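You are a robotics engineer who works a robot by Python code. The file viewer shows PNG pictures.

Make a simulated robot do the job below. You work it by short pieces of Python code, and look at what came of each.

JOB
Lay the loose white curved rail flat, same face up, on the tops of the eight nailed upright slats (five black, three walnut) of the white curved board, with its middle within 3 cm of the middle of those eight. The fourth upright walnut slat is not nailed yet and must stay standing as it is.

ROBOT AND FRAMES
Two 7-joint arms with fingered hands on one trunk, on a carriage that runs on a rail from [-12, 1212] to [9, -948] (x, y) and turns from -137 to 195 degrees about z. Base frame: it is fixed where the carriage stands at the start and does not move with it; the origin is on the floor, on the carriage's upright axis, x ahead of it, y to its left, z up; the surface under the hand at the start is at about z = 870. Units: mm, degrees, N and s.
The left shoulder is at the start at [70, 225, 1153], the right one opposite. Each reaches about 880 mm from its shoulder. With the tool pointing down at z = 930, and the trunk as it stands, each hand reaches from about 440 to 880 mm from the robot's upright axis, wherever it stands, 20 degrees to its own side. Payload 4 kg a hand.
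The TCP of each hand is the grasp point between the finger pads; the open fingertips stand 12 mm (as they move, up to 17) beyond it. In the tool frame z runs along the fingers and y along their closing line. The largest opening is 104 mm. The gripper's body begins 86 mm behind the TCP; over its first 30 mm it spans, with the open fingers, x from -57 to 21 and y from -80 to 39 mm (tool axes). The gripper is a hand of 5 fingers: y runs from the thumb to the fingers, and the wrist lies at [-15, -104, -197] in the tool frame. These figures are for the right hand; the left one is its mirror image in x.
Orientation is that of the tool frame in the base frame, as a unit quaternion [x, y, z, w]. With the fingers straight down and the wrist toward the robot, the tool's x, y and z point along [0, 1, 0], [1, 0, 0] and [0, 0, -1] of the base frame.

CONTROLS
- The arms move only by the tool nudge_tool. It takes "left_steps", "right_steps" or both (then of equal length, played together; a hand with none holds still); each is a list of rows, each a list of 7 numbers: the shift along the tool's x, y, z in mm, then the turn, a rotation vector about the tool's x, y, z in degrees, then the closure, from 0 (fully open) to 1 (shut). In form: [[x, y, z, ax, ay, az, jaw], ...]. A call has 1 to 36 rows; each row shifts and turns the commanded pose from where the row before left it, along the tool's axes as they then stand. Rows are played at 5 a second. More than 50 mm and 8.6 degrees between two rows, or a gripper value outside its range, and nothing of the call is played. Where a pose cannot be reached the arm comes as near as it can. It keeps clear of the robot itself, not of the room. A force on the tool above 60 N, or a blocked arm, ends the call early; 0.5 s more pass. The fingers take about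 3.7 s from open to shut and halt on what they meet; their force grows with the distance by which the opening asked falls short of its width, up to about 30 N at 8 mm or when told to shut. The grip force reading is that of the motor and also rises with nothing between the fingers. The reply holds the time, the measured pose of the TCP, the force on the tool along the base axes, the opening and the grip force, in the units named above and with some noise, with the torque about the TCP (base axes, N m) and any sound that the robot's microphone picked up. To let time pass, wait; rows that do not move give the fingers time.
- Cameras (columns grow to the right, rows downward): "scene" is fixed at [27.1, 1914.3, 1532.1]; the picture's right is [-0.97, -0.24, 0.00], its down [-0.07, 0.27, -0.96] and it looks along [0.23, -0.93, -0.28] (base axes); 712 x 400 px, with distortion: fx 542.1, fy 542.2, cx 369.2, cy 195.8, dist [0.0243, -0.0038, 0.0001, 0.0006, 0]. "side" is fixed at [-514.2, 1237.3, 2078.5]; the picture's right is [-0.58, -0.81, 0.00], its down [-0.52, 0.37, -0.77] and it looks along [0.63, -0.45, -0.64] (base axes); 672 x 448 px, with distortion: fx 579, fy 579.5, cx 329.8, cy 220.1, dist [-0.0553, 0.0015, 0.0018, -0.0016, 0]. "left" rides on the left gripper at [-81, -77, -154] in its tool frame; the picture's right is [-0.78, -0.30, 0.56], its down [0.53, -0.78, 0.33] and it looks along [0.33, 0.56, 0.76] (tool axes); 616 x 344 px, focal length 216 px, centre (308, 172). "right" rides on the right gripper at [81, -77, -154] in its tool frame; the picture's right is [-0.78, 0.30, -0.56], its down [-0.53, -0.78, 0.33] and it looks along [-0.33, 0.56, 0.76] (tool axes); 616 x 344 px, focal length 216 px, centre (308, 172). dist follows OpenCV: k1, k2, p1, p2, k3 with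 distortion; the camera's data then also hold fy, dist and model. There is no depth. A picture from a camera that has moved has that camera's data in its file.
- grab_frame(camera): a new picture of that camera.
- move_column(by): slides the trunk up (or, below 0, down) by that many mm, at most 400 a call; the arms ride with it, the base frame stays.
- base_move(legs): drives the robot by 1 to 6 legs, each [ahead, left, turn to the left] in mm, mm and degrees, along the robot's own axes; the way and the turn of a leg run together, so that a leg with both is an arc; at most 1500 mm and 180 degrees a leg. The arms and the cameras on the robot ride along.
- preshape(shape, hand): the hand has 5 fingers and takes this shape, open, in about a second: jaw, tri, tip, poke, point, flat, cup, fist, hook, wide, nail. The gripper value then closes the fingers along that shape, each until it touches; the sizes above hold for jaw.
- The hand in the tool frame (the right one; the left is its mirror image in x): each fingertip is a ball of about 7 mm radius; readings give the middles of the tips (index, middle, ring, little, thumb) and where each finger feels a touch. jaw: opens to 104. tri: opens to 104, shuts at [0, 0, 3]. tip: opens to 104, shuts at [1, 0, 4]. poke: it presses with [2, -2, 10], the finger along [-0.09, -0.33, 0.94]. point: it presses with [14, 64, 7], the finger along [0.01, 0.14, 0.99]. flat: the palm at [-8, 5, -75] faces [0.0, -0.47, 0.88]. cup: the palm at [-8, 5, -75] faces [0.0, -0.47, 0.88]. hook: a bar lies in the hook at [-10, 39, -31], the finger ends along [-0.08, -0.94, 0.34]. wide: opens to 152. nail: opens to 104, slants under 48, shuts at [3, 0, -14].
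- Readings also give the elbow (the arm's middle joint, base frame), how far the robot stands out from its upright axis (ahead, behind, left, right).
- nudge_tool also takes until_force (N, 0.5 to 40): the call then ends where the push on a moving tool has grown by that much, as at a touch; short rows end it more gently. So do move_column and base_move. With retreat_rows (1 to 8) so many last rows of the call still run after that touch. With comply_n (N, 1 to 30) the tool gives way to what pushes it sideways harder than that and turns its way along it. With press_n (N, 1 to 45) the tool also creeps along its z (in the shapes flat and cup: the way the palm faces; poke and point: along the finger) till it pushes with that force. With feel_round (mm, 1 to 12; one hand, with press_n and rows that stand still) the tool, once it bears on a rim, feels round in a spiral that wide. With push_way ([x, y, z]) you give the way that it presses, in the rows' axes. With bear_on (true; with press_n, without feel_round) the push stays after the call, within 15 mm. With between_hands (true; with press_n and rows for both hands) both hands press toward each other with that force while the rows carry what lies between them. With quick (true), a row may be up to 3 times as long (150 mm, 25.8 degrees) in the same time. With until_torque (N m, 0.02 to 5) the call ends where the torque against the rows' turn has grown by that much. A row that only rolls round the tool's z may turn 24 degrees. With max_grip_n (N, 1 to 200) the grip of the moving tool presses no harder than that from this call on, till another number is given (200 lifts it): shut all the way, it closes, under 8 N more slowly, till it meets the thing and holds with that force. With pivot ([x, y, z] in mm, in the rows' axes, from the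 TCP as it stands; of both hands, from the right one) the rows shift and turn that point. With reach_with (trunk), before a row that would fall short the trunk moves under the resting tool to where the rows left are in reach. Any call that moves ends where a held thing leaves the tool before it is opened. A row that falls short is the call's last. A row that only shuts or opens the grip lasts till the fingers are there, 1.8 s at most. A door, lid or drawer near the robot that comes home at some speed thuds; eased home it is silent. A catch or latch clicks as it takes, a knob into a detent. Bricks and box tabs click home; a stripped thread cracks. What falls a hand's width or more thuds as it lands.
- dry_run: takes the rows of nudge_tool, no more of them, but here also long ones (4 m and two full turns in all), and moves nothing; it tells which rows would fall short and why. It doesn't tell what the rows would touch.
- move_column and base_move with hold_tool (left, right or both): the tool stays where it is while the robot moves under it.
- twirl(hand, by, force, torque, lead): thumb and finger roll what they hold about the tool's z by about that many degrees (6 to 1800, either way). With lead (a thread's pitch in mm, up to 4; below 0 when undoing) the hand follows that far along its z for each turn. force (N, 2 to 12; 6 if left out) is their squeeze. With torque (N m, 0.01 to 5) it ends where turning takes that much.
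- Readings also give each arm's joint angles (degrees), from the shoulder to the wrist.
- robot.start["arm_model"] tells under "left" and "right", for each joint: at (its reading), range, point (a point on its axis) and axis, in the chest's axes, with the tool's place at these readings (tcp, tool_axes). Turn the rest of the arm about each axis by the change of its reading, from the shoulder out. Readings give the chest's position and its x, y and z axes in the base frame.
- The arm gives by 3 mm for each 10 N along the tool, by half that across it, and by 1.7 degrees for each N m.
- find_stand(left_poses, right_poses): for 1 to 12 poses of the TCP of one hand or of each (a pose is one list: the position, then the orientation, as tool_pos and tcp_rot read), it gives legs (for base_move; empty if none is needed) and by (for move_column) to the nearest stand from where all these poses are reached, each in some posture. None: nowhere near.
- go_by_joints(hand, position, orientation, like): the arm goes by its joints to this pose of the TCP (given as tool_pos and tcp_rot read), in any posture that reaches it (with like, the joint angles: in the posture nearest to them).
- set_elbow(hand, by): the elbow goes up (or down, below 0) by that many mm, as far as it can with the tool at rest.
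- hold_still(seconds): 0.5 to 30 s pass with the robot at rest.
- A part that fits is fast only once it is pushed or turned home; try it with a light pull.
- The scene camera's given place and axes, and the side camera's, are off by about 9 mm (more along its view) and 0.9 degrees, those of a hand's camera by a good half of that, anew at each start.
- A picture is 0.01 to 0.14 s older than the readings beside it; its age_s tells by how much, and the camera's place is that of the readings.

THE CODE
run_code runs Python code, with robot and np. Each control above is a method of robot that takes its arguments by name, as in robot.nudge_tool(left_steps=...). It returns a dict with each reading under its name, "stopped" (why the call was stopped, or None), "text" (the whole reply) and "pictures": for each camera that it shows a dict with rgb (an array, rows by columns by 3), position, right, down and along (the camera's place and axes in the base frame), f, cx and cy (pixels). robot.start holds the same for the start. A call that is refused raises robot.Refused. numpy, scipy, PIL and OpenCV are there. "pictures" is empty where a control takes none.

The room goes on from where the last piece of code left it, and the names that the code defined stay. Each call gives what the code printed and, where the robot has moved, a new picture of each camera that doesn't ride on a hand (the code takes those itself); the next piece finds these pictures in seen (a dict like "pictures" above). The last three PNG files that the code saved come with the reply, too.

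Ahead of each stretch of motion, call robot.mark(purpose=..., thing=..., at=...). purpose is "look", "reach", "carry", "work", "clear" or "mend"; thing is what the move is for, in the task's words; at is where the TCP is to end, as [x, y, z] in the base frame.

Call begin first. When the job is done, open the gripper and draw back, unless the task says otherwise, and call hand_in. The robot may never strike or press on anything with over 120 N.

Request:
begin()

```text
The code runs in /workdir/runs/start0.
t: 0.0
left_tool_pos: [368.6, 428.4, 1269.1]
left_tcp_rot: [0.707, 0.707, -0.001, 0.0]
left_contact_force: [-0.4, 0.0, 0.7]
left_torque: [0.01, -0.01, 0.05]
left_opening: 103.7
left_grasp_force: 0.1
left_shape: jaw
left_fingertips: [[-6.0, 57.3, 3.2], [10.8, 59.0, 3.9], [28.1, 59.8, 0.6], [43.0, 57.2, -18.2], [0.1, -59.0, 2.6]]
left_joint angles: [5.0, 100.8, 48.5, 106.0, 103.5, -102.6, 24.5]
left_elbow: [76.6, 553.7, 1231.6]
right_tool_pos: [624.2, 21.6, 1315.1]
right_tcp_rot: [0.707, 0.707, 0.0, 0.0]
right_contact_force: [0.3, 0.0, -0.3]
right_torque: [0.01, -0.03, -0.01]
right_opening: 103.4
right_grasp_force: 0.1
right_shape: jaw
right_fingertips: [[6.0, 57.7, 3.0], [-11.2, 59.3, 4.3], [-28.8, 59.5, 0.3], [-42.5, 56.1, -19.6], [0.2, -59.3, 2.3]]
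right_joint angles: [126.3, 0.7, -84.3, 47.0, -94.4, 93.6, -133.9]
right_elbow: [342.9, -211.0, 1357.7]
trunk travel left (down, up): [-648.0, 292.0]
robot x, y, heading: [-0.3, 3.1, 0.2]
stands out: [701.0, 228.0, 1433.0, 1169.0]
chest position: [0.1, 0.4, 1152.9]
chest axes: [[1.0, 0.0, 0.0], [0.0, 1.0, 0.0], [0.0, 0.0, 1.0]]
at 0 s; pictures: scene, side
```

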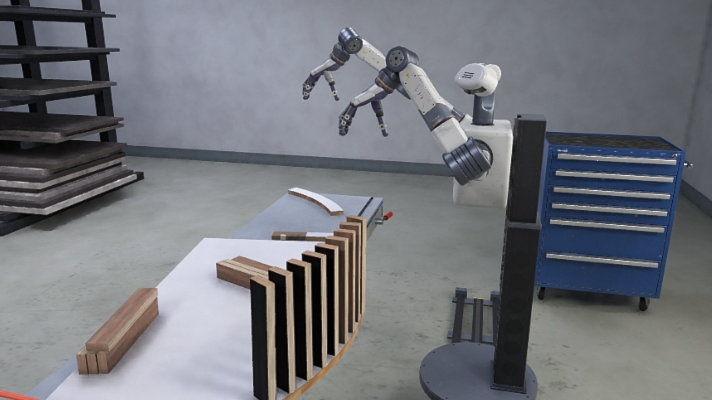

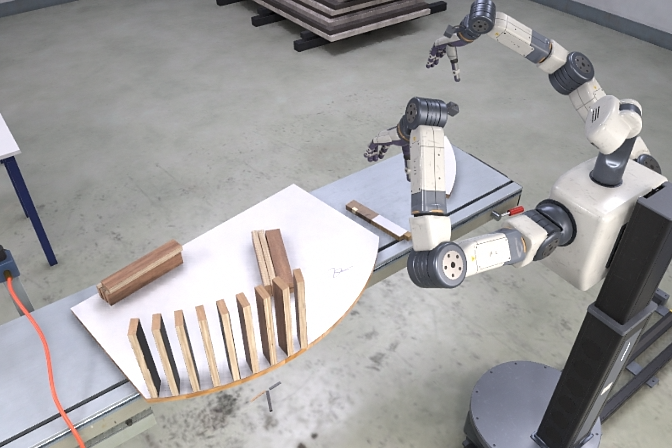

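```python
from PIL import Image
import cv2
print(robot.start.keys())
P={}
for c in ['scene','side','left','right']:
    r=robot.grab_frame(camera=c)
    P[c]=r['pictures'][c]
    print(c,{k:v for k,v in P[c].items() if k!='rgb'})
def save(p,name,box=None,s=2):
    im=Image.fromarray(np.asarray(p['rgb']).astype(np.uint8))
    if box: im=im.crop(box)
    im=im.resize((int(im.width*s),int(im.height*s)),Image.LANCZOS); im.save(name)
save(P['left'],'l.png');save(P['right'],'r.png');save(P['scene'],'s.png',(190,170,420,400),5)
print(robot.start['arm_model'])
```

```text
dict_keys(['stopped', 'text', 't', 'left_tool_pos', 'left_tcp_rot', 'left_contact_force', 'left_torque', 'left_opening', 'left_grasp_force', 'left_shape', 'left_fingertips', 'left_joint angles', 'left_elbow', 'right_tool_pos', 'right_tcp_rot', 'right_contact_force', 'right_torque', 'right_opening', 'right_grasp_force', 'right_shape', 'right_fingertips', 'right_joint angles', 'right_elbow', 'trunk travel left (down, up)', 'robot x, y, heading', 'stands out', 'chest position', 'chest axes', 'pictures', 'arm_model'])
scene {'position': array([  27.1, 1914.3, 1532.1]), 'right': array([-0.9706, -0.2405,  0.    ]), 'down': array([-0.0677,  0.273 , -0.9596]), 'along': array([ 0.2308, -0.9315, -0.2813]), 'f': 542.1, 'cx': 369.2, 'cy': 195.8, 'fy': 542.2, 'dist': array([ 0.0243, -0.0038,  0.0001,  0.0006,  0.    ]), 'model': 'radial', 'age_s': 0.032}
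side {'position': array([-514.2, 1237.3, 2078.5]), 'right': array([-0.5814, -0.8136,  0.    ]), 'down': array([-0.5184,  0.3705, -0.7707]), 'along': array([ 0.627 , -0.4481, -0.6372]), 'f': 579.0, 'cx': 329.8, 'cy': 220.1, 'fy': 579.5, 'dist': array([-0.0553,  0.0015,  0.0018, -0.0016,  0.    ]), 'model': 'radial', 'age_s': 0.018}
left {'position': array([ 291.2,  349. , 1423.1]), 'right': array([-0.2964, -0.7749, -0.5584]), 'down': array([-0.7762,  0.5361, -0.3319]), 'along': array([ 0.5565,  0.335 , -0.7603]), 'f': 216.0, 'cx': 308.0, 'cy': 172.0, 'age_s': 0.041}
right {'position': array([ 548.3,  102.3, 1469.4]), 'right': array([ 0.2972, -0.7752,  0.5575]), 'down': array([-0.7757, -0.5364, -0.3324]), 'along': array([ 0.5567, -0.3337, -0.7607]), 'f': 216.0, 'cx': 308.0, 'cy': 172.0, 'age_s': 0.039}
{'left': {'at': [4.97, 100.84, 48.48, 105.99, 103.54, -102.55, 24.52], 'range': [[-66.0, 170.0], [-23.0, 147.0], [-147.0, 147.0], [2.0, 144.0], [-164.0, 164.0], [-115.0, 115.0], [-172.0, 172.0]], 'point': [[70.0, 155.0, 0.0], [70.0, 225.0, 0.0], [68.3, 325.2, 19.1], [76.4, 556.1, 79.5], [138.5, 532.6, 160.0], [264.3, 444.3, 314.0], [297.4, 444.3, 270.1]], 'axis': [[0.0, -1.0, 0.0], [0.9962, 0.0, 0.0867], [0.0163, -0.9821, -0.1874], [0.8024, 0.1247, -0.5837], [-0.578, 0.4059, -0.7079], [-0.3324, -0.9094, -0.25], [-0.6018, 0.0004, 0.7986]], 'slides': [False, False, False, False, False, False, False], 'tcp': [368.7, 429.3, 116.8], 'tool_axes': [[0.001, 1.0, 0.0003], [1.0, -0.001, 0.0], [0.0, 0.0003, -1.0]]}, 'right': {'at': [126.29, 0.69, -84.33, 46.96, -94.39, 93.65, -133.91], 'range': [[-66.0, 170.0], [-23.0, 147.0], [-147.0, 147.0], [2.0, 144.0], [-164.0, 164.0], [-115.0, 115.0], [-172.0, 172.0]], 'point': [[70.0, -155.0, 0.0], [70.0, -225.0, 0.0], [152.2, -226.2, 60.4], [343.0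, -209.2, 203.0], [408.1, -149.3, 258.3], [520.1, 7.1, 360.0], [553.2, 7.1, 316.1]], 'axis': [[0.0, -1.0, 0.0], [0.5919, 0.0, -0.806], [0.8059, -0.0121, 0.5919], [-0.59, -0.0988, 0.8013], [0.5144, 0.719, 0.4674], [-0.5754, 0.6935, -0.4336], [0.6018, 0.0, -0.7986]], 'slides': [False, False, False, False, False, False, False], 'tcp': [624.5, 22.1, 162.8], 'tool_axes': [[-0.0001, 1.0, 0.0], [1.0, 0.0001, 0.0], [0.0, 0.0, -1.0]]}}
at 0 s; pictures: l.png, r.png, s.png
```

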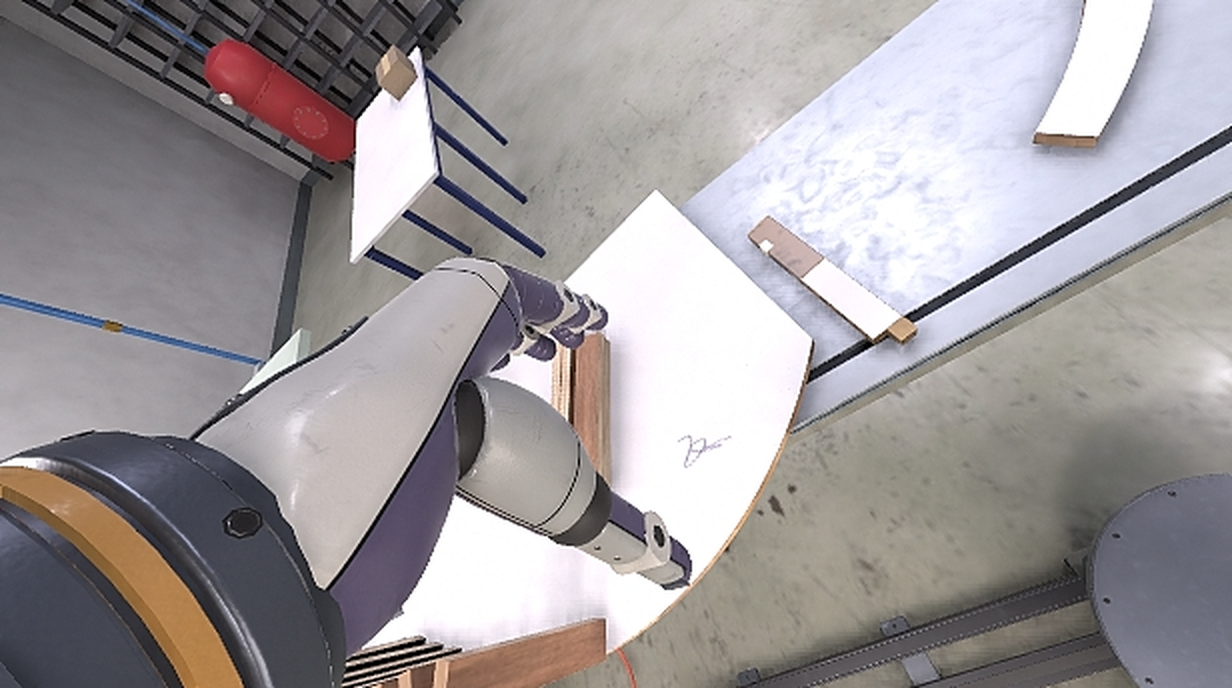

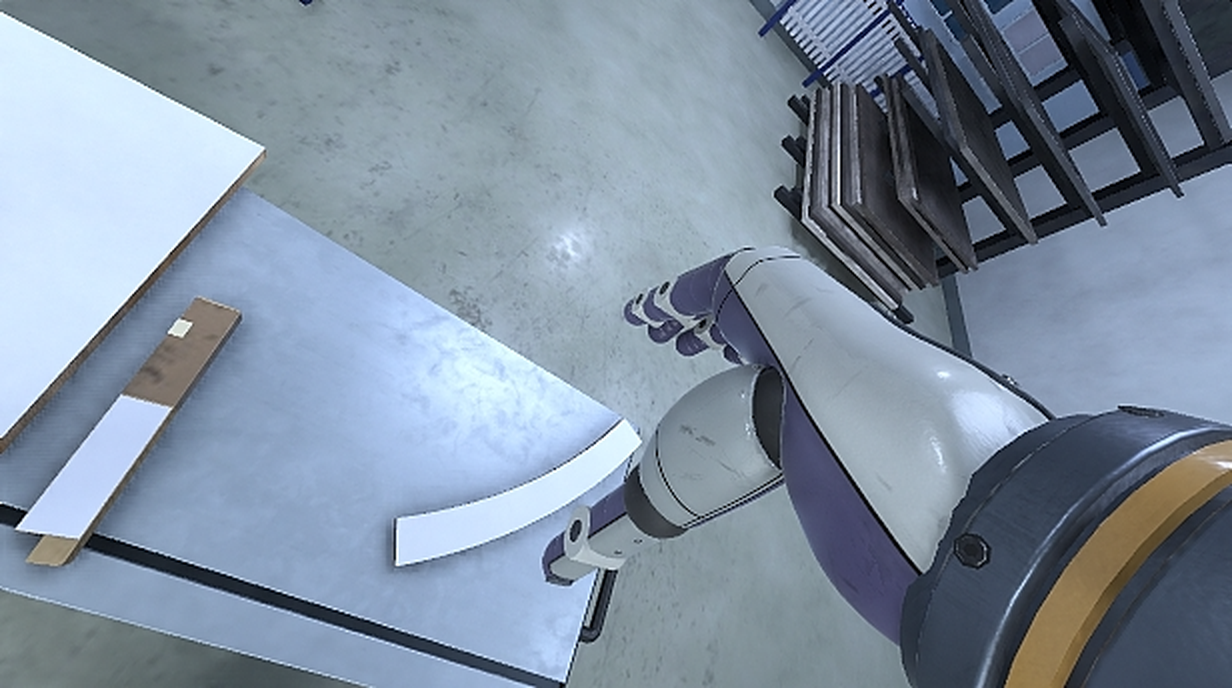

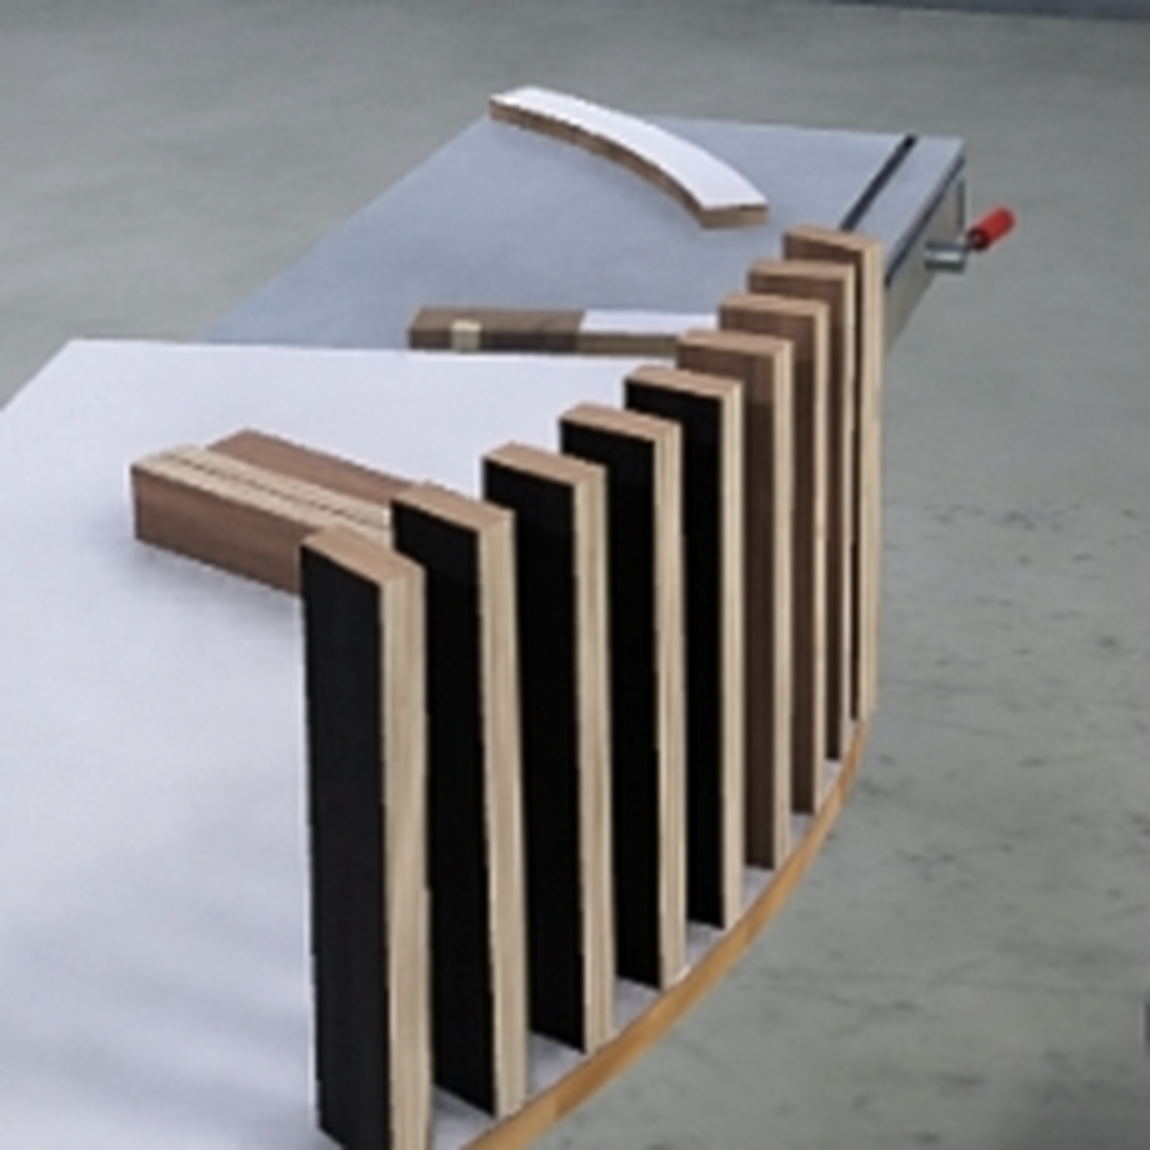

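```python
from PIL import ImageDraw
def avg(c,n=6):
    ps=[robot.grab_frame(camera=c)['pictures'][c] for i in range(n)]
    p=dict(ps[-1]); p['rgb']=np.mean([np.asarray(q['rgb'],float) for q in ps],0)
    for k in ['position','right','down','along']: p[k]=np.mean([q[k] for q in ps],0)
    return p
A={c:avg(c) for c in ['scene','side','left','right']}
def zoom(p,name,box,s,pts=None,step=10,lines=None):
    im=Image.fromarray(np.clip(np.asarray(p['rgb']),0,255).astype(np.uint8)).crop(box)
    im=im.resize((int(im.width*s),int(im.height*s)),Image.BICUBIC)
    d=ImageDraw.Draw(im)
    f=lambda u,v:((u-box[0]+.5)*s,(v-box[1]+.5)*s)
    if step:
        for u in range((box[0]//step+1)*step,box[2],step):
            x,_=f(u,0); d.line([x,0,x,8],fill=(255,255,0)); d.text((x+2,8),str(u),fill=(255,0,0))
        for v in range((box[1]//step+1)*step,box[3],step):
            _,y=f(0,v); d.line([0,y,8,y],fill=(255,255,0)); d.text((10,y-5),str(v),fill=(255,0,0))
    if pts is not None:
        for u,v in pts:
            x,y=f(u,v); d.ellipse([x-2,y-2,x+2,y+2],outline=(255,0,0))
    if lines is not None:
        for L in lines:
            d.line([f(u,v) for u,v in L],fill=(0,255,0),width=1)
    im.save(name)
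zoom(A['side'],'a.png',(115,255,325,410),6)
zoom(A['scene'],'b.png',(240,205,380,300),9)
zoom(A['side'],'c.png',(280,120,540,290),5)
```

```text
at 0 s; pictures: a.png, b.png, c.png
```

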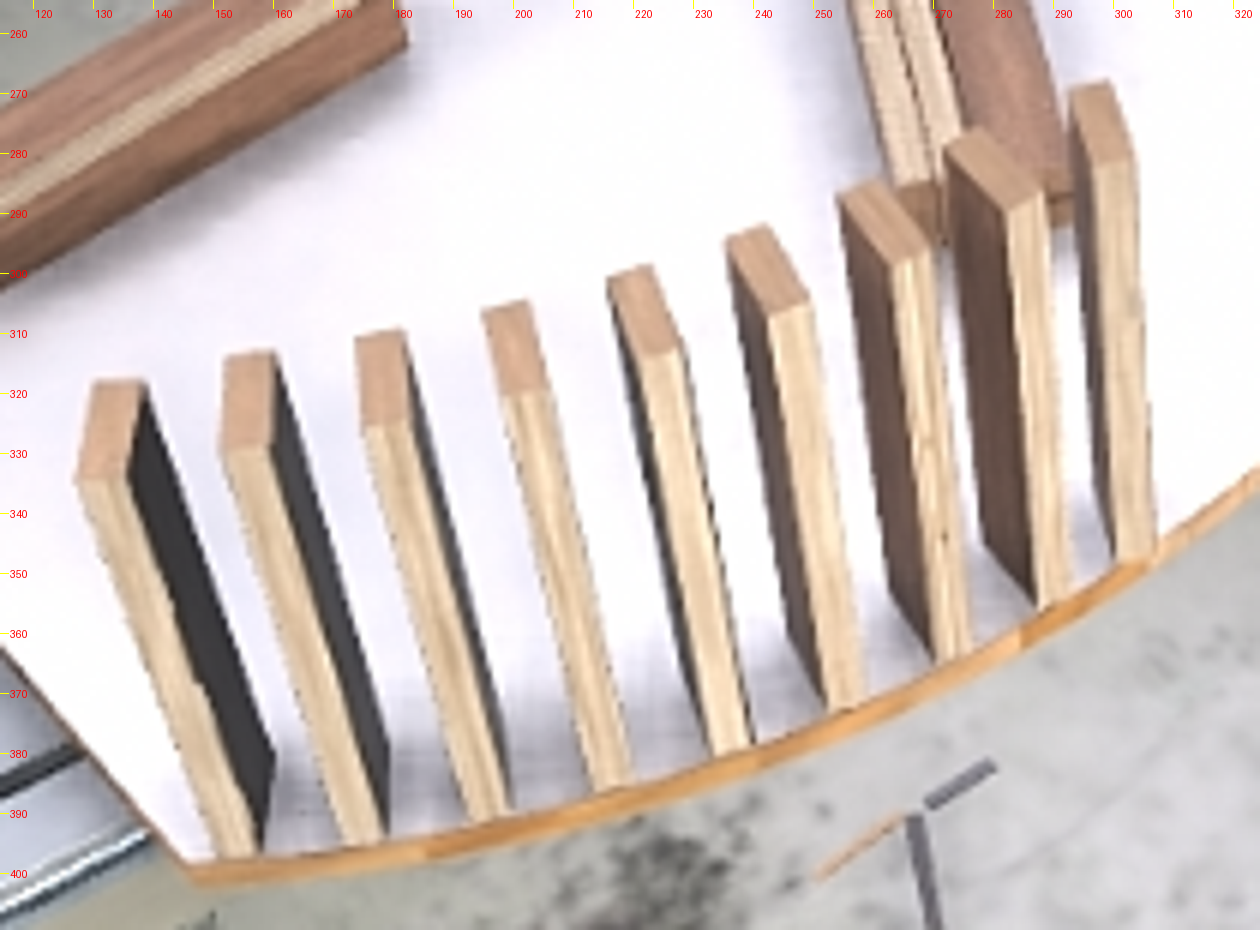

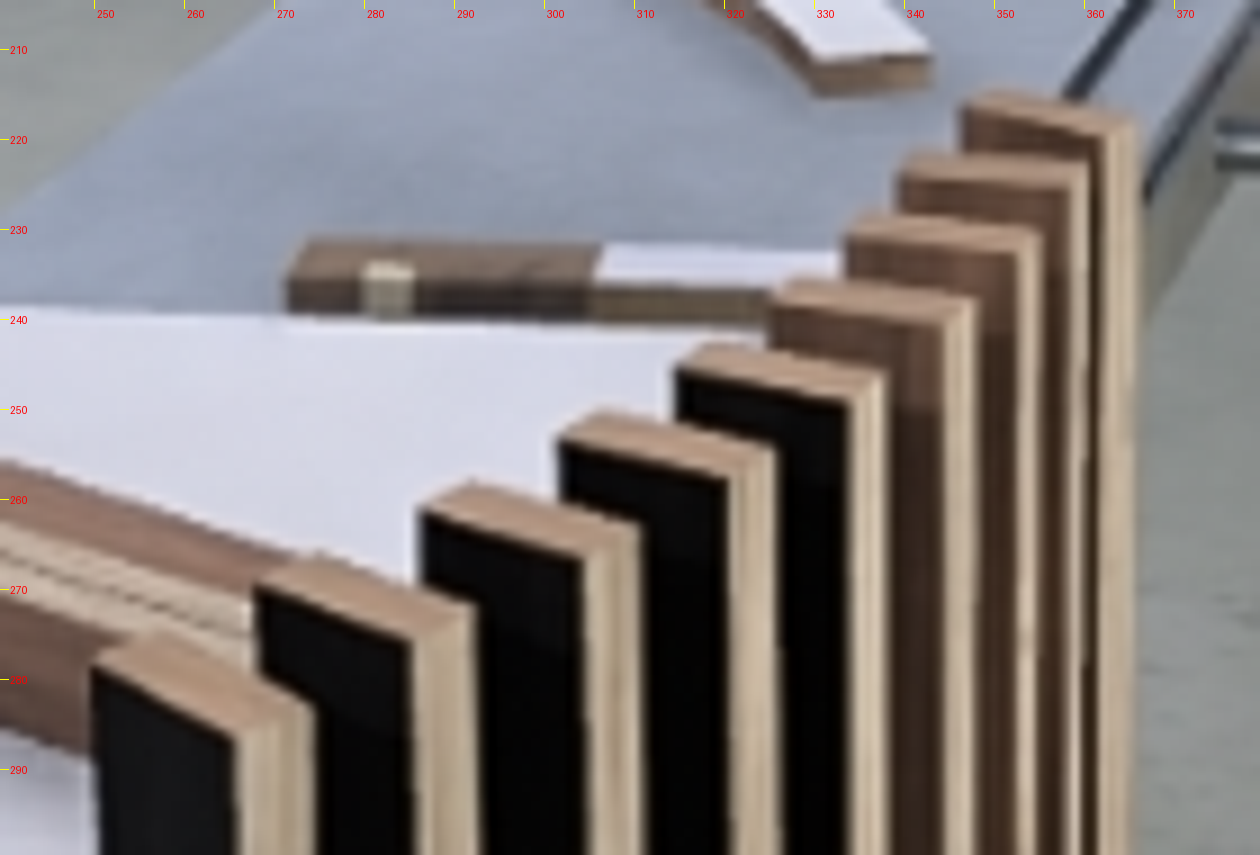

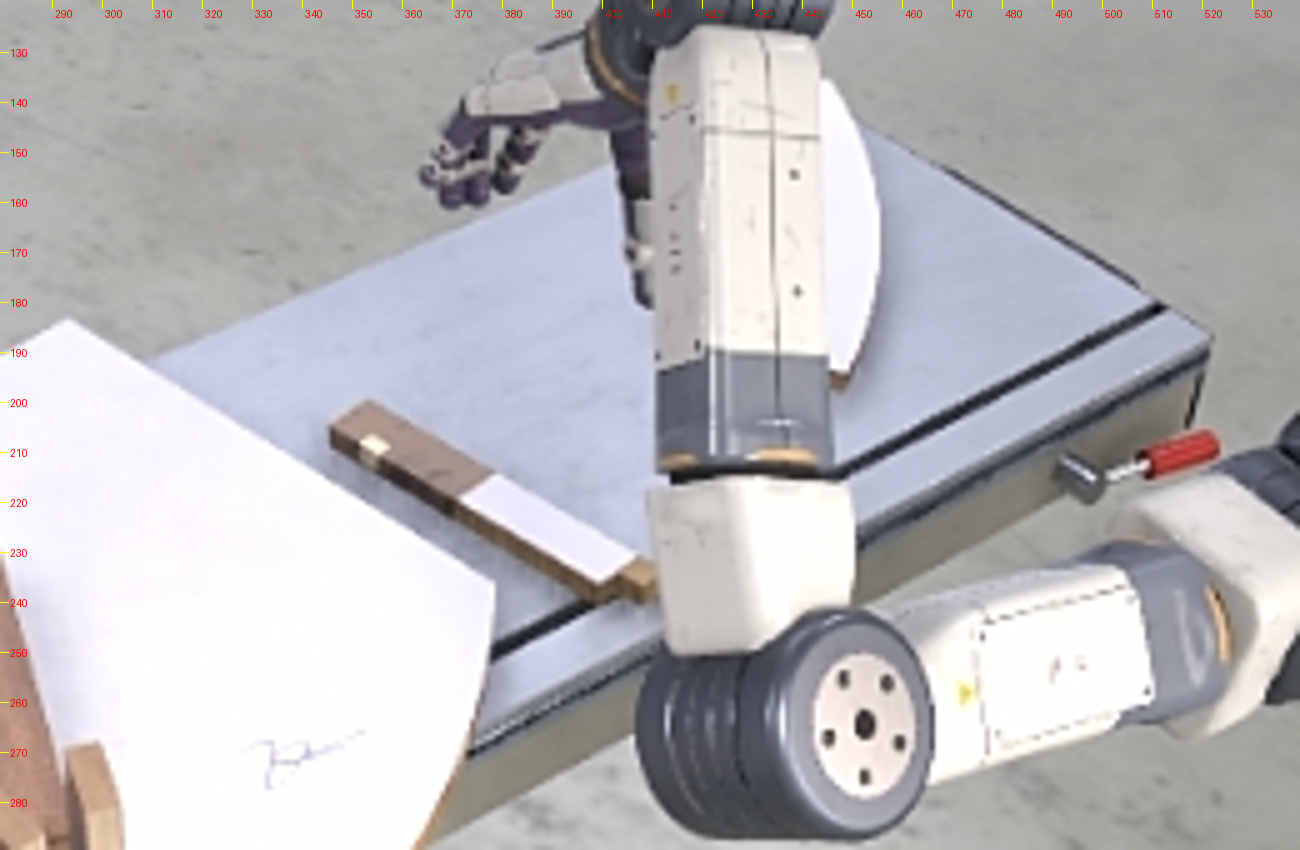

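```python
zoom(A['right'],'a.png',(180,190,340,344),8)
zoom(A['left'],'b.png',(310,0,616,240),4.5)
zoom(A['scene'],'c.png',(195,175,405,255),7)
```

```text
at 0 s; pictures: a.png, b.png, c.png
```

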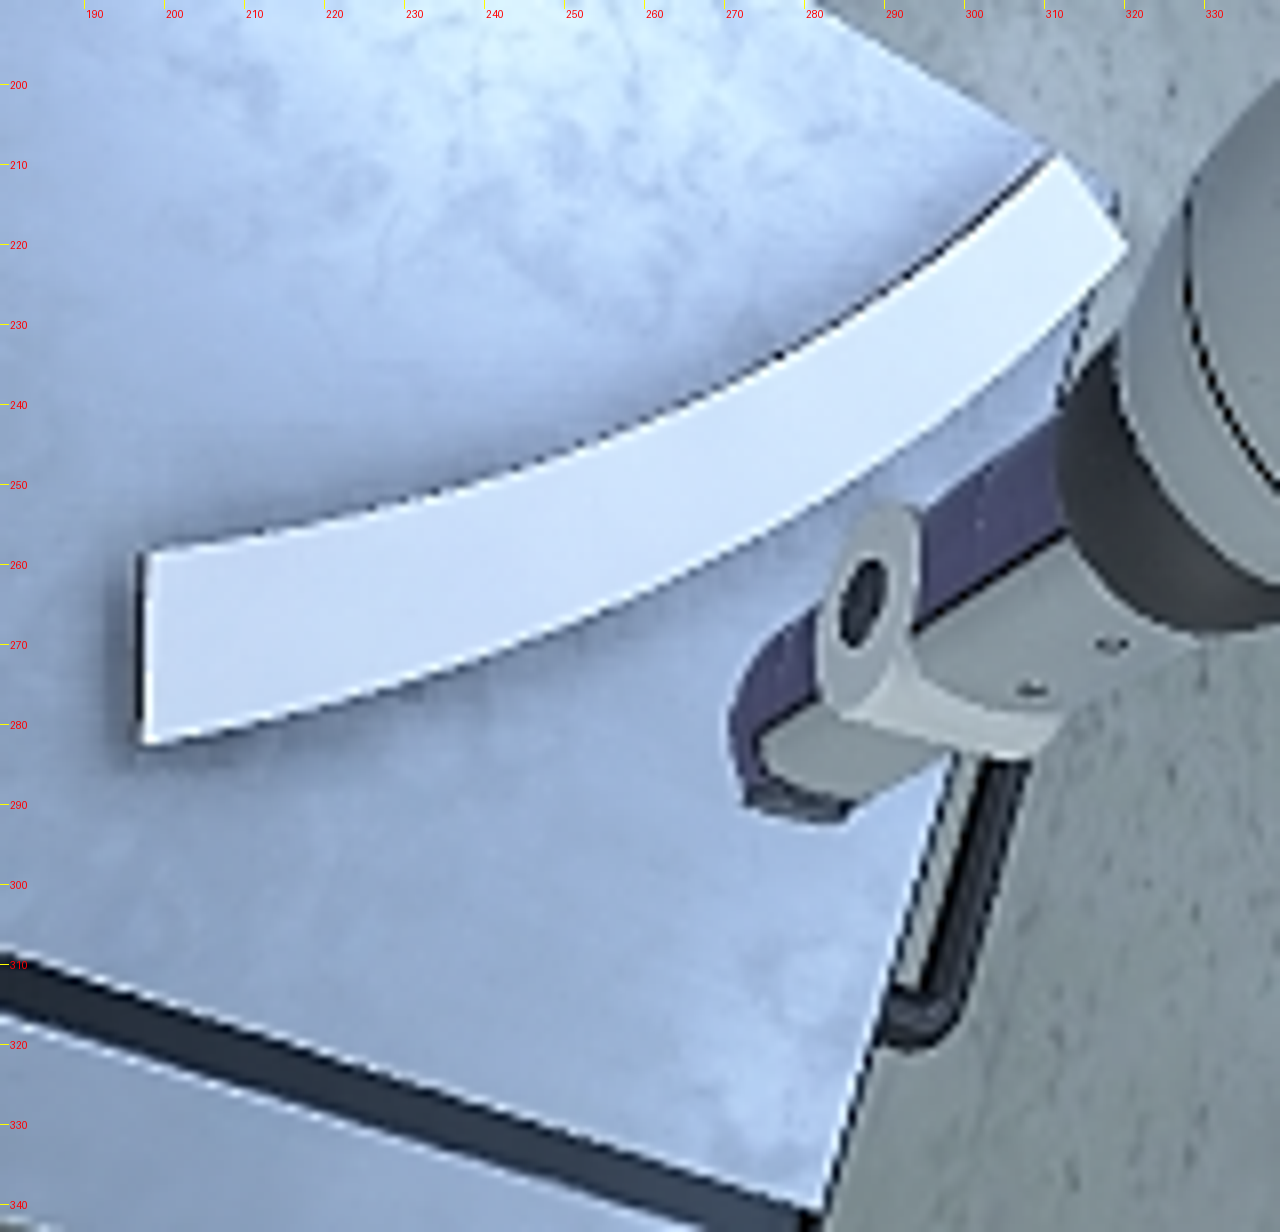

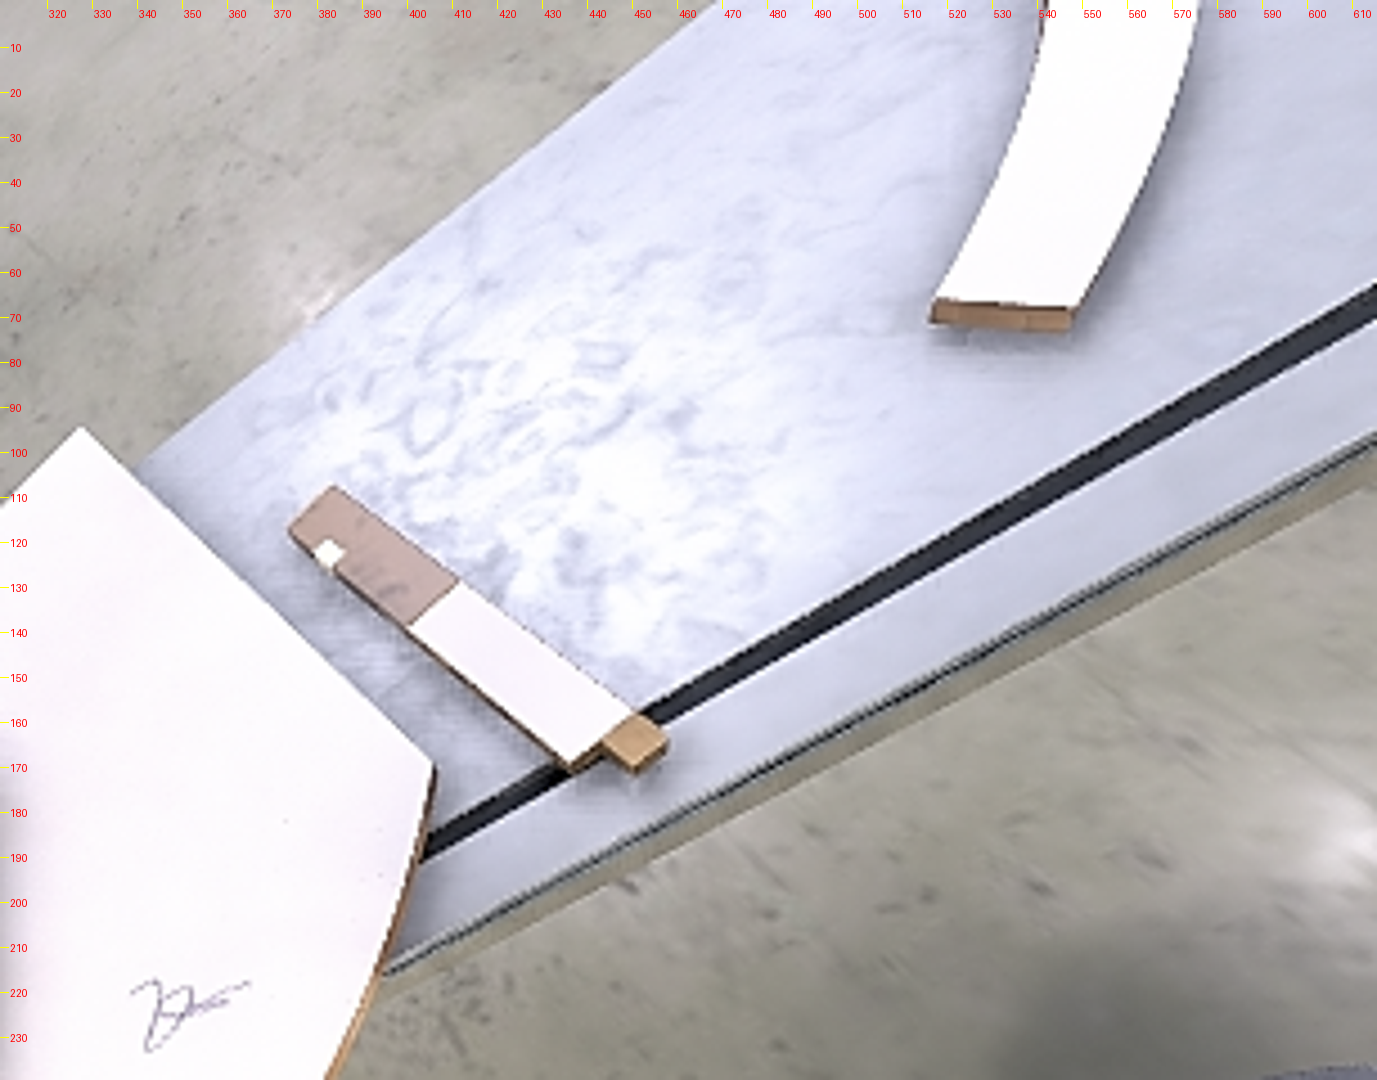

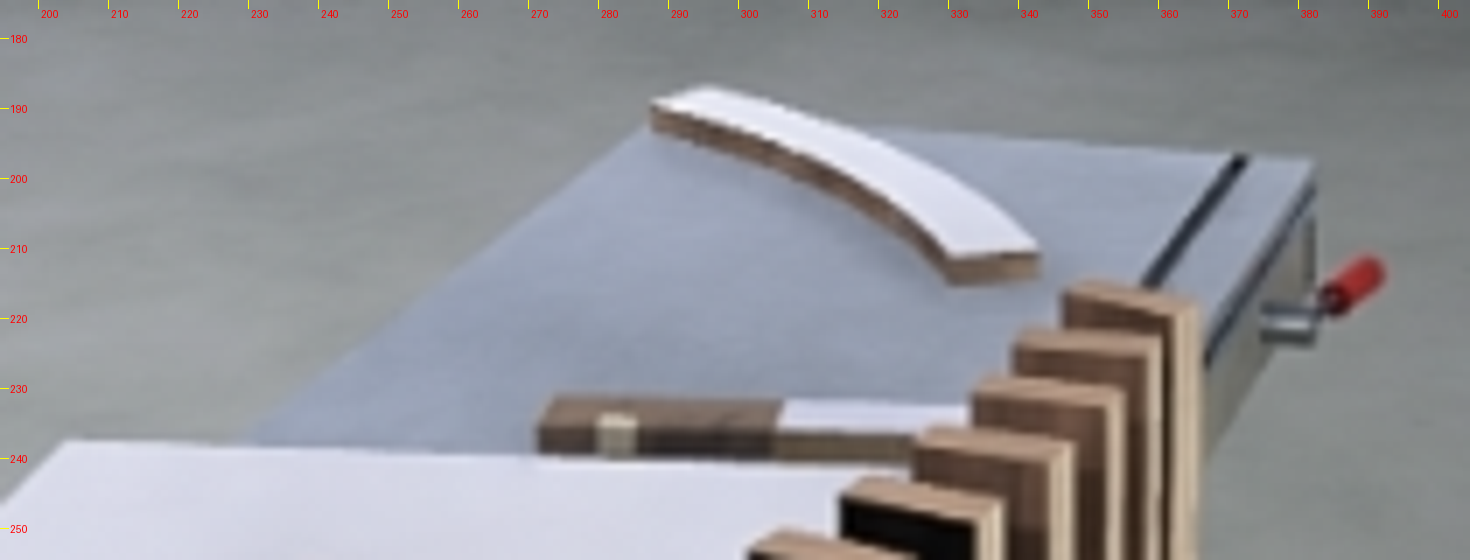

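```python
zoom(A['right'],'a.png',(0,60,160,300),5)
zoom(A['scene'],'b.png',(290,60,400,150),10)
zoom(A['left'],'c.png',(160,280,340,344),7)
```

```text
at 0 s; pictures: a.png, b.png, c.png
```

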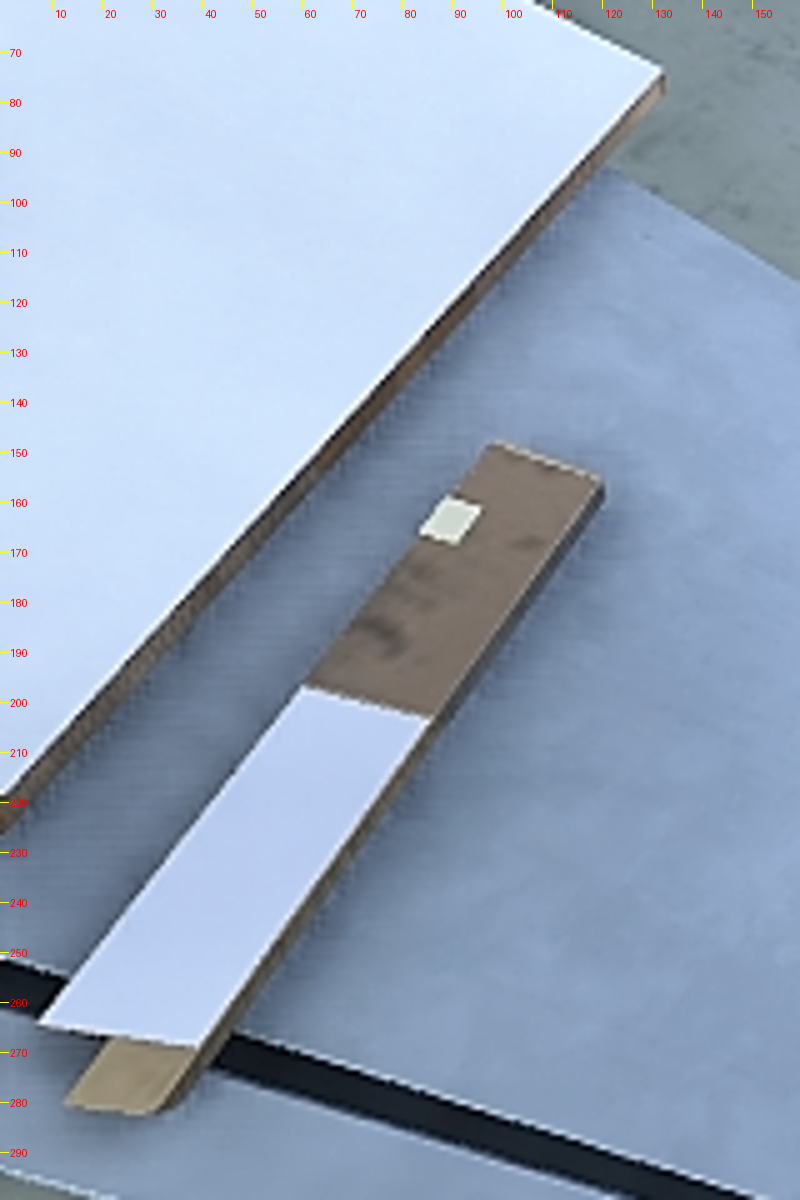

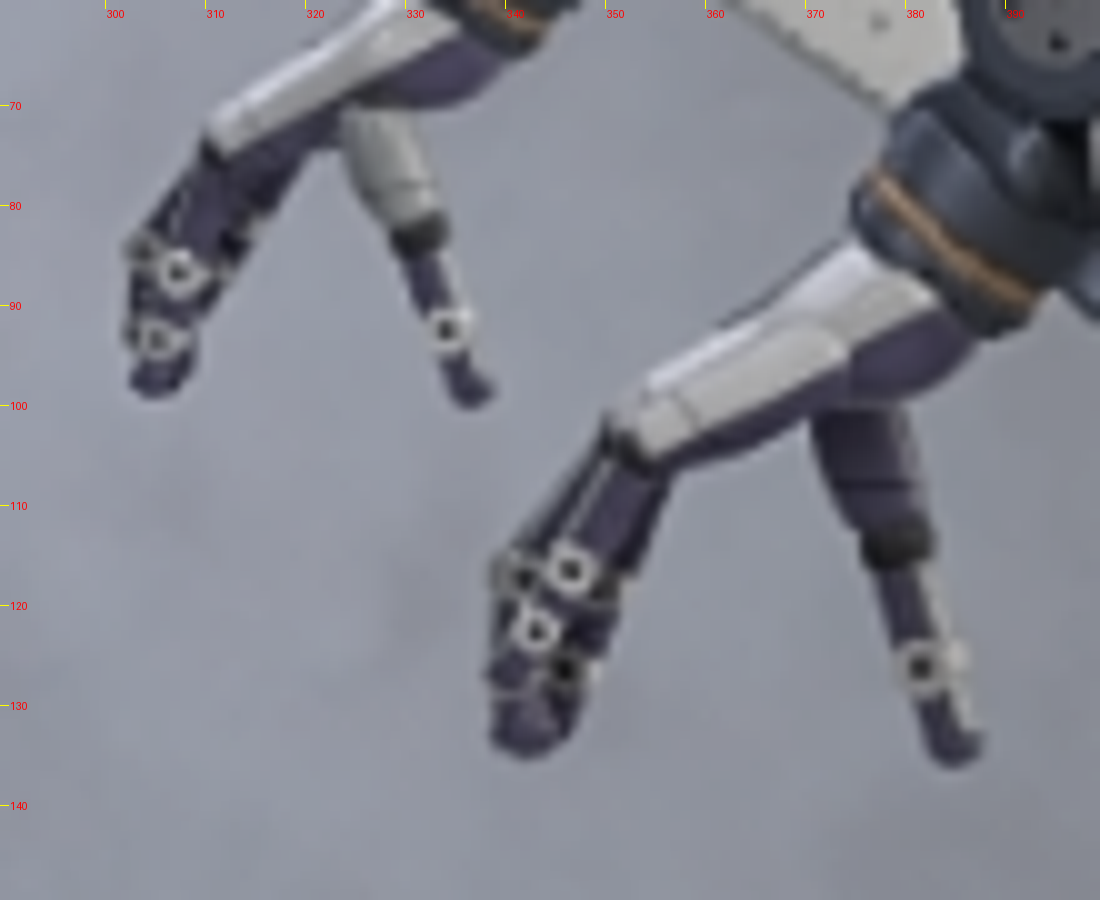

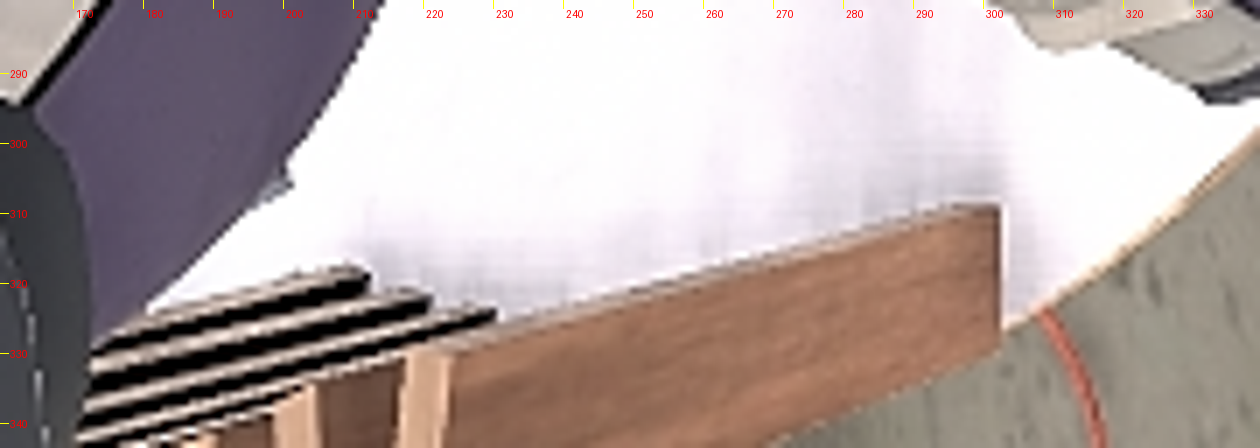

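```python
from scipy.spatial.transform import Rotation as Rot
from scipy.optimize import least_squares
np.set_printoptions(precision=1,suppress=True,linewidth=150)
def Z(b,s): return lambda x,y:(b[0]+x/s-.5,b[1]+y/s-.5)
sd1=Z((115,255),6); sc1=Z((240,205),9); sd2=Z((280,120),5); l1=Z((310,0),4.5); r1=Z((0,60),5); r2=Z((180,190),8); sc2=Z((195,175),7); sc3=Z((290,60),10); l2=Z((160,280),7)
SD=[[(94,380),(145,380),(126,478),(76,480)],[(225,353),(275,349),(270,447),(219,451)],[(354,334),(404,328),(410,421),(362,428)],[(481,309),(528,299),(550,389),(503,398)],[(605,275),(651,263),(685,346),(641,359)],[(724,236),(767,222),(811,300),(769,316)],[(836,193),(876,177),(931,248),(893,266)],[(942,143),(979,125),(1044,190),(1007,209)],[(1068,90),(1109,80),(1136,158),(1094,167)]]
SC=[[(90,660),(160,630),(316,706),(238,738)],[(253,580),(316,553),(477,606),(412,638)],[(418,505),(476,482),(642,526),(585,555)],[(556,434),(604,411),(778,448),(730,476)],[(673,364),(711,342),(888,373),(850,400)],[(768,298),(797,279),(977,299),(945,323)],[(843,233),(867,214),(1042,230),(1018,251)],[(896,171),(912,153),(1088,163),(1071,185)],[(961,108),(995,92),(1139,120),(1105,138)]]
obs={}
for i in range(9):
    for j in range(4): obs[f's{i}{j}']={'side':sd1(*SD[i][j]),'scene':sc1(*SC[i][j])}
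obs['s81']['left']=l2(452,353); obs['s80']['left']=l2(408,347)
obs['b9']={'left':l2(1000,350),'side':sd1(1158,555)}
obs['B1']={'side':sd2(69,318),'left':l1(81,426),'right':r1(664,70),'scene':sc2(66,439)}
obs['B2']={'side':sd2(495,584),'left':l1(435,766)}
obs['S1']={'side':sd2(331,424),'left':l1(288,528),'right':r1(493,441),'scene':sc2(538,423)}
obs['S2']={'side':sd2(368,399),'left':l1(333,485),'right':r1(603,479),'scene':sc2(555,396)}
obs['S3']={'side':sd2(458,499),'left':l1(411,625),'right':r1(303,686),'scene':sc2(775,427)}
obs['S4']={'side':sd2(497,474),'left':l1(460,581),'right':r1(432,718),'scene':sc2(785,400)}
obs['S5']={'side':sd2(598,585),'left':l1(570,763),'right':r1(37,1023)}
obs['S6']={'side':sd2(637,557),'left':l1(636,712),'right':r1(198,1046)}
obs['R1']={'right':r2(147,555),'left':l1(935,297),'scene':sc2(951,257)}
obs['R2']={'right':r2(144,745),'left':l1(1077,307),'scene':sc2(1041,250),'side':sd2(851,371)}
obs['R3']={'right':r2(1059,153),'scene':sc2(651,103)}
obs['R4']={'right':r2(1130,246),'scene':sc2(708,86)}
obs['R1b']={'left':l1(929,322),'scene':sc2(951,287)}
obs['R2b']={'left':l1(1070,332),'scene':sc2(1041,279)}
obs['T1']={'side':sd2(1213,337),'scene':sc2(1314,160)}
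obs['T2']={'side':sd2(1163,306),'scene':sc2(1242,156)}
known=[('scene',np.array([309.6,428.5,1266.5]),sc3(953,745)),('scene',np.array([564.9,21.8,1312.8]),sc3(471,390))]
def camRT(p,e=None):
    R=np.array([p['right'],p['down'],p['along']]).T
    U,_,V=np.linalg.svd(R); R=U@V
    t=np.array(p['position'],float)
    if e is not None:
        t=t+R@e[:3]; R=R@Rot.from_rotvec(np.radians(e[3:])).as_matrix()
    return R,t
def proj(p,X,e=None):
    R,t=camRT(p,e); Y=(np.atleast_2d(X)-t)@R
    x=Y[:,0]/Y[:,2]; y=Y[:,1]/Y[:,2]
    if 'dist' in p:
        k1,k2,p1,p2,k3=p['dist']; r=x*x+y*y; g=1+k1*r+k2*r*r
        x,y=x*g+2*p1*x*y+p2*(r+2*x*x), y*g+p1*(r+2*y*y)+2*p2*x*y
    return np.c_[p['f']*x+p['cx'],p.get('fy',p['f'])*y+p['cy']]
def ray(p,uv,e=None):
    R,t=camRT(p,e)
    K=np.array([[p['f'],0,p['cx']],[0,p.get('fy',p['f']),p['cy']],[0,0,1]])
    n=cv2.undistortPoints(np.array(uv,float).reshape(-1,1,2),K,np.array(p.get('dist',np.zeros(5)),float)).reshape(-1,2)
    d=np.c_[n,np.ones(len(n))]@R.T
    return t,d/np.linalg.norm(d,axis=1)[:,None]
def onz(p,uv,z,e=None):
    t,d=ray(p,uv,e); return t+d*((z-t[2])/d[:,2])[:,None]
def tri(o,V,E=None):
    M=np.zeros((3,3));b=np.zeros(3)
    for c,uv in o.items():
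        t,d=ray(V[c],uv,None if E is None else E[c.split('_')[0]]); d=d[0]; Q=np.eye(3)-np.outer(d,d); M+=Q;b+=Q@t
    return np.linalg.solve(M,b)
cams=['scene','side','left','right']
V=dict(A)
groups=[[f's{i}{j}' for i in range(9) for j in range(4)],['R1','R2','R3','R4'],['R1b','R2b','T1','T2'],['B1','B2','b9'],['S1','S2','S3','S4','S5','S6']]
def BA(extra=None):
    names=list(obs)
    x0=np.r_[np.zeros(24),np.concatenate([tri(obs[n],V) for n in names])]
    byv={v:([i for i,n in enumerate(names) if v in obs[n]],np.array([obs[n][v] for n in names if v in obs[n]])) for v in V}
    def res(x):
        E={c:x[6*i:6*i+6] for i,c in enumerate(cams)}; X=x[24:].reshape(-1,3); r=[]
        for v,(ix,uv) in byv.items():
            if ix: r+=list(((proj(V[v],X[ix],E[v.split('_')[0]])-uv)/.4).ravel())
        for c,Xk,uv in known: r+=list((proj(V[c],Xk,E[c.split('_')[0]])[0]-uv)/.6)
        for c in cams:
            k=1 if c in('scene','side') else .55
            r+=list(E[c]/(k*np.array([5,5,8,.55,.55,.55])))
        for g in groups:
            z=X[[names.index(n) for n in g],2]; r+=list((z-z.mean())/.5)
        if extra: r+=extra(dict(zip(names,X)))
        return np.array(r)
    s=least_squares(res,x0,loss='soft_l1',f_scale=2)
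    E={c:s.x[6*i:6*i+6] for i,c in enumerate(cams)}; X=dict(zip(names,s.x[24:].reshape(-1,3)))
    sd=np.sqrt(np.diag(np.linalg.inv(s.jac.T@s.jac)))
    print('rms',np.sqrt(np.mean(s.fun**2)),'max',abs(s.fun).max())
    return E,X,dict(zip(names,sd[24:].reshape(-1,3)))
E,X,SDV=BA()
for c in cams: print(c,np.round(E[c],2).tolist())
for n in X:
    if n[0]!='s': print(n,X[n],SDV[n])
for i in range(9):
    q=np.array([X[f's{i}{j}'] for j in range(4)]); d=(q[0]+q[1]-q[2]-q[3])/2
    print(i,q.mean(0),np.linalg.norm(d).round(1),np.degrees(np.arctan2(d[1],d[0])).round(1),np.linalg.norm((q[0]+q[3]-q[1]-q[2])/2).round(1),SDV[f's{i}0'])
st=robot.start
def tips(r,h):
    return np.array(r[h+'_tool_pos'])+Rot.from_quat(r[h+'_tcp_rot']).apply(np.array(r[h+'_fingertips']))
T=np.r_[tips(st,'left'),tips(st,'right')]
zoom(A['side'],'a.png',(355,20,485,190),7,pts=proj(A['side'],T,E['side']))
zoom(A['right'],'b.png',(260,120,400,300),5,pts=proj(A['right'],T[5:],E['right']))
zoom(A['left'],'c.png',(216,120,356,300),5,pts=proj(A['left'],T[:5],E['left']))
```

```text
rms 0.4091864971399709 max 2.6433133204655404
scene [1.28, -0.58, -0.26, -0.19, 1.45, -0.39]
side [2.43, 3.02, 2.87, 0.16, -0.63, 0.03]
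left [-0.4, 1.08, -2.6, 0.05, 0.35, 0.26]
right [0.63, 1.67, -2.29, -0.04, 0.01, -0.07]
b9 [287.9 752.1 887.5] [2.1 2.8 2.4]
B1 [912.8 398.8 887.4] [2.9 2.9 2.4]
B2 [515.8 334.5 887.5] [2.  2.6 2.4]
S1 [708.9 322.1 887. ] [2.3 2.7 2.3]
S2 [716.5 284.2 886.8] [2.3 2.7 2.3]
S3 [596.9 301.2 887.1] [2.  2.7 2.3]
S4 [604.4 264.4 886.9] [2.  2.7 2.3]
S5 [480.  281.3 886.8] [1.8 2.6 2.3]
S6 [486.7 243.4 886.7] [1.8 2.6 2.3]
R1 [592.1  24.8 887. ] [2.1 3.3 2.6]
R2 [548.9  -0.7 887. ] [2.  3.3 2.6]
R3 [ 857.1 -216.2  887.1] [3.4 4.9 2.6]
R4 [ 837.3 -262.5  887.1] [3.4 5.3 2.6]
R1b [592.9  24.2 868.8] [2.4 3.6 2.7]
R2b [548.7  -2.  868.7] [2.2 3.7 2.7]
T1 [ 446.4 -261.8  868.8] [2.7 5.3 2.7]
T2 [ 491.7 -261.2  868.7] [2.8 5.2 2.7]
0 [ 386.6 1122.1 1126.5] 46.2 -28.8 17.5 [2.6 3.3 1.7]
1 [ 371.4 1076.7 1126.5] 45.6 -24.5 17.5 [2.5 3.2 1.7]
2 [ 352.7 1032.6 1126.5] 44.9 -20.6 17.2 [2.4 3.1 1.7]
3 [ 337.9  987.5 1126.5] 44.9 -15.5 16.9 [2.2 3.  1.7]
4 [ 326.9  940.7 1126.4] 44.6 -10.7 16.7 [2.1 3.  1.7]
5 [ 319.2  894.1 1126.5] 44.8 -6.8 16.5 [2.1 2.9 1.7]
6 [ 315.   847.  1126.6] 44.1 -1.7 16.2 [2.  2.9 1.7]
7 [ 315.3  799.  1126.6] 44.6 2.7 16.5 [1.9 2.8 1.7]
8 [ 311.5  752.8 1126.4] 44.2 -19.1 16.7 [1.7 2.7 1.7]
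at 0 s; pictures: a.png, b.png, c.png
```

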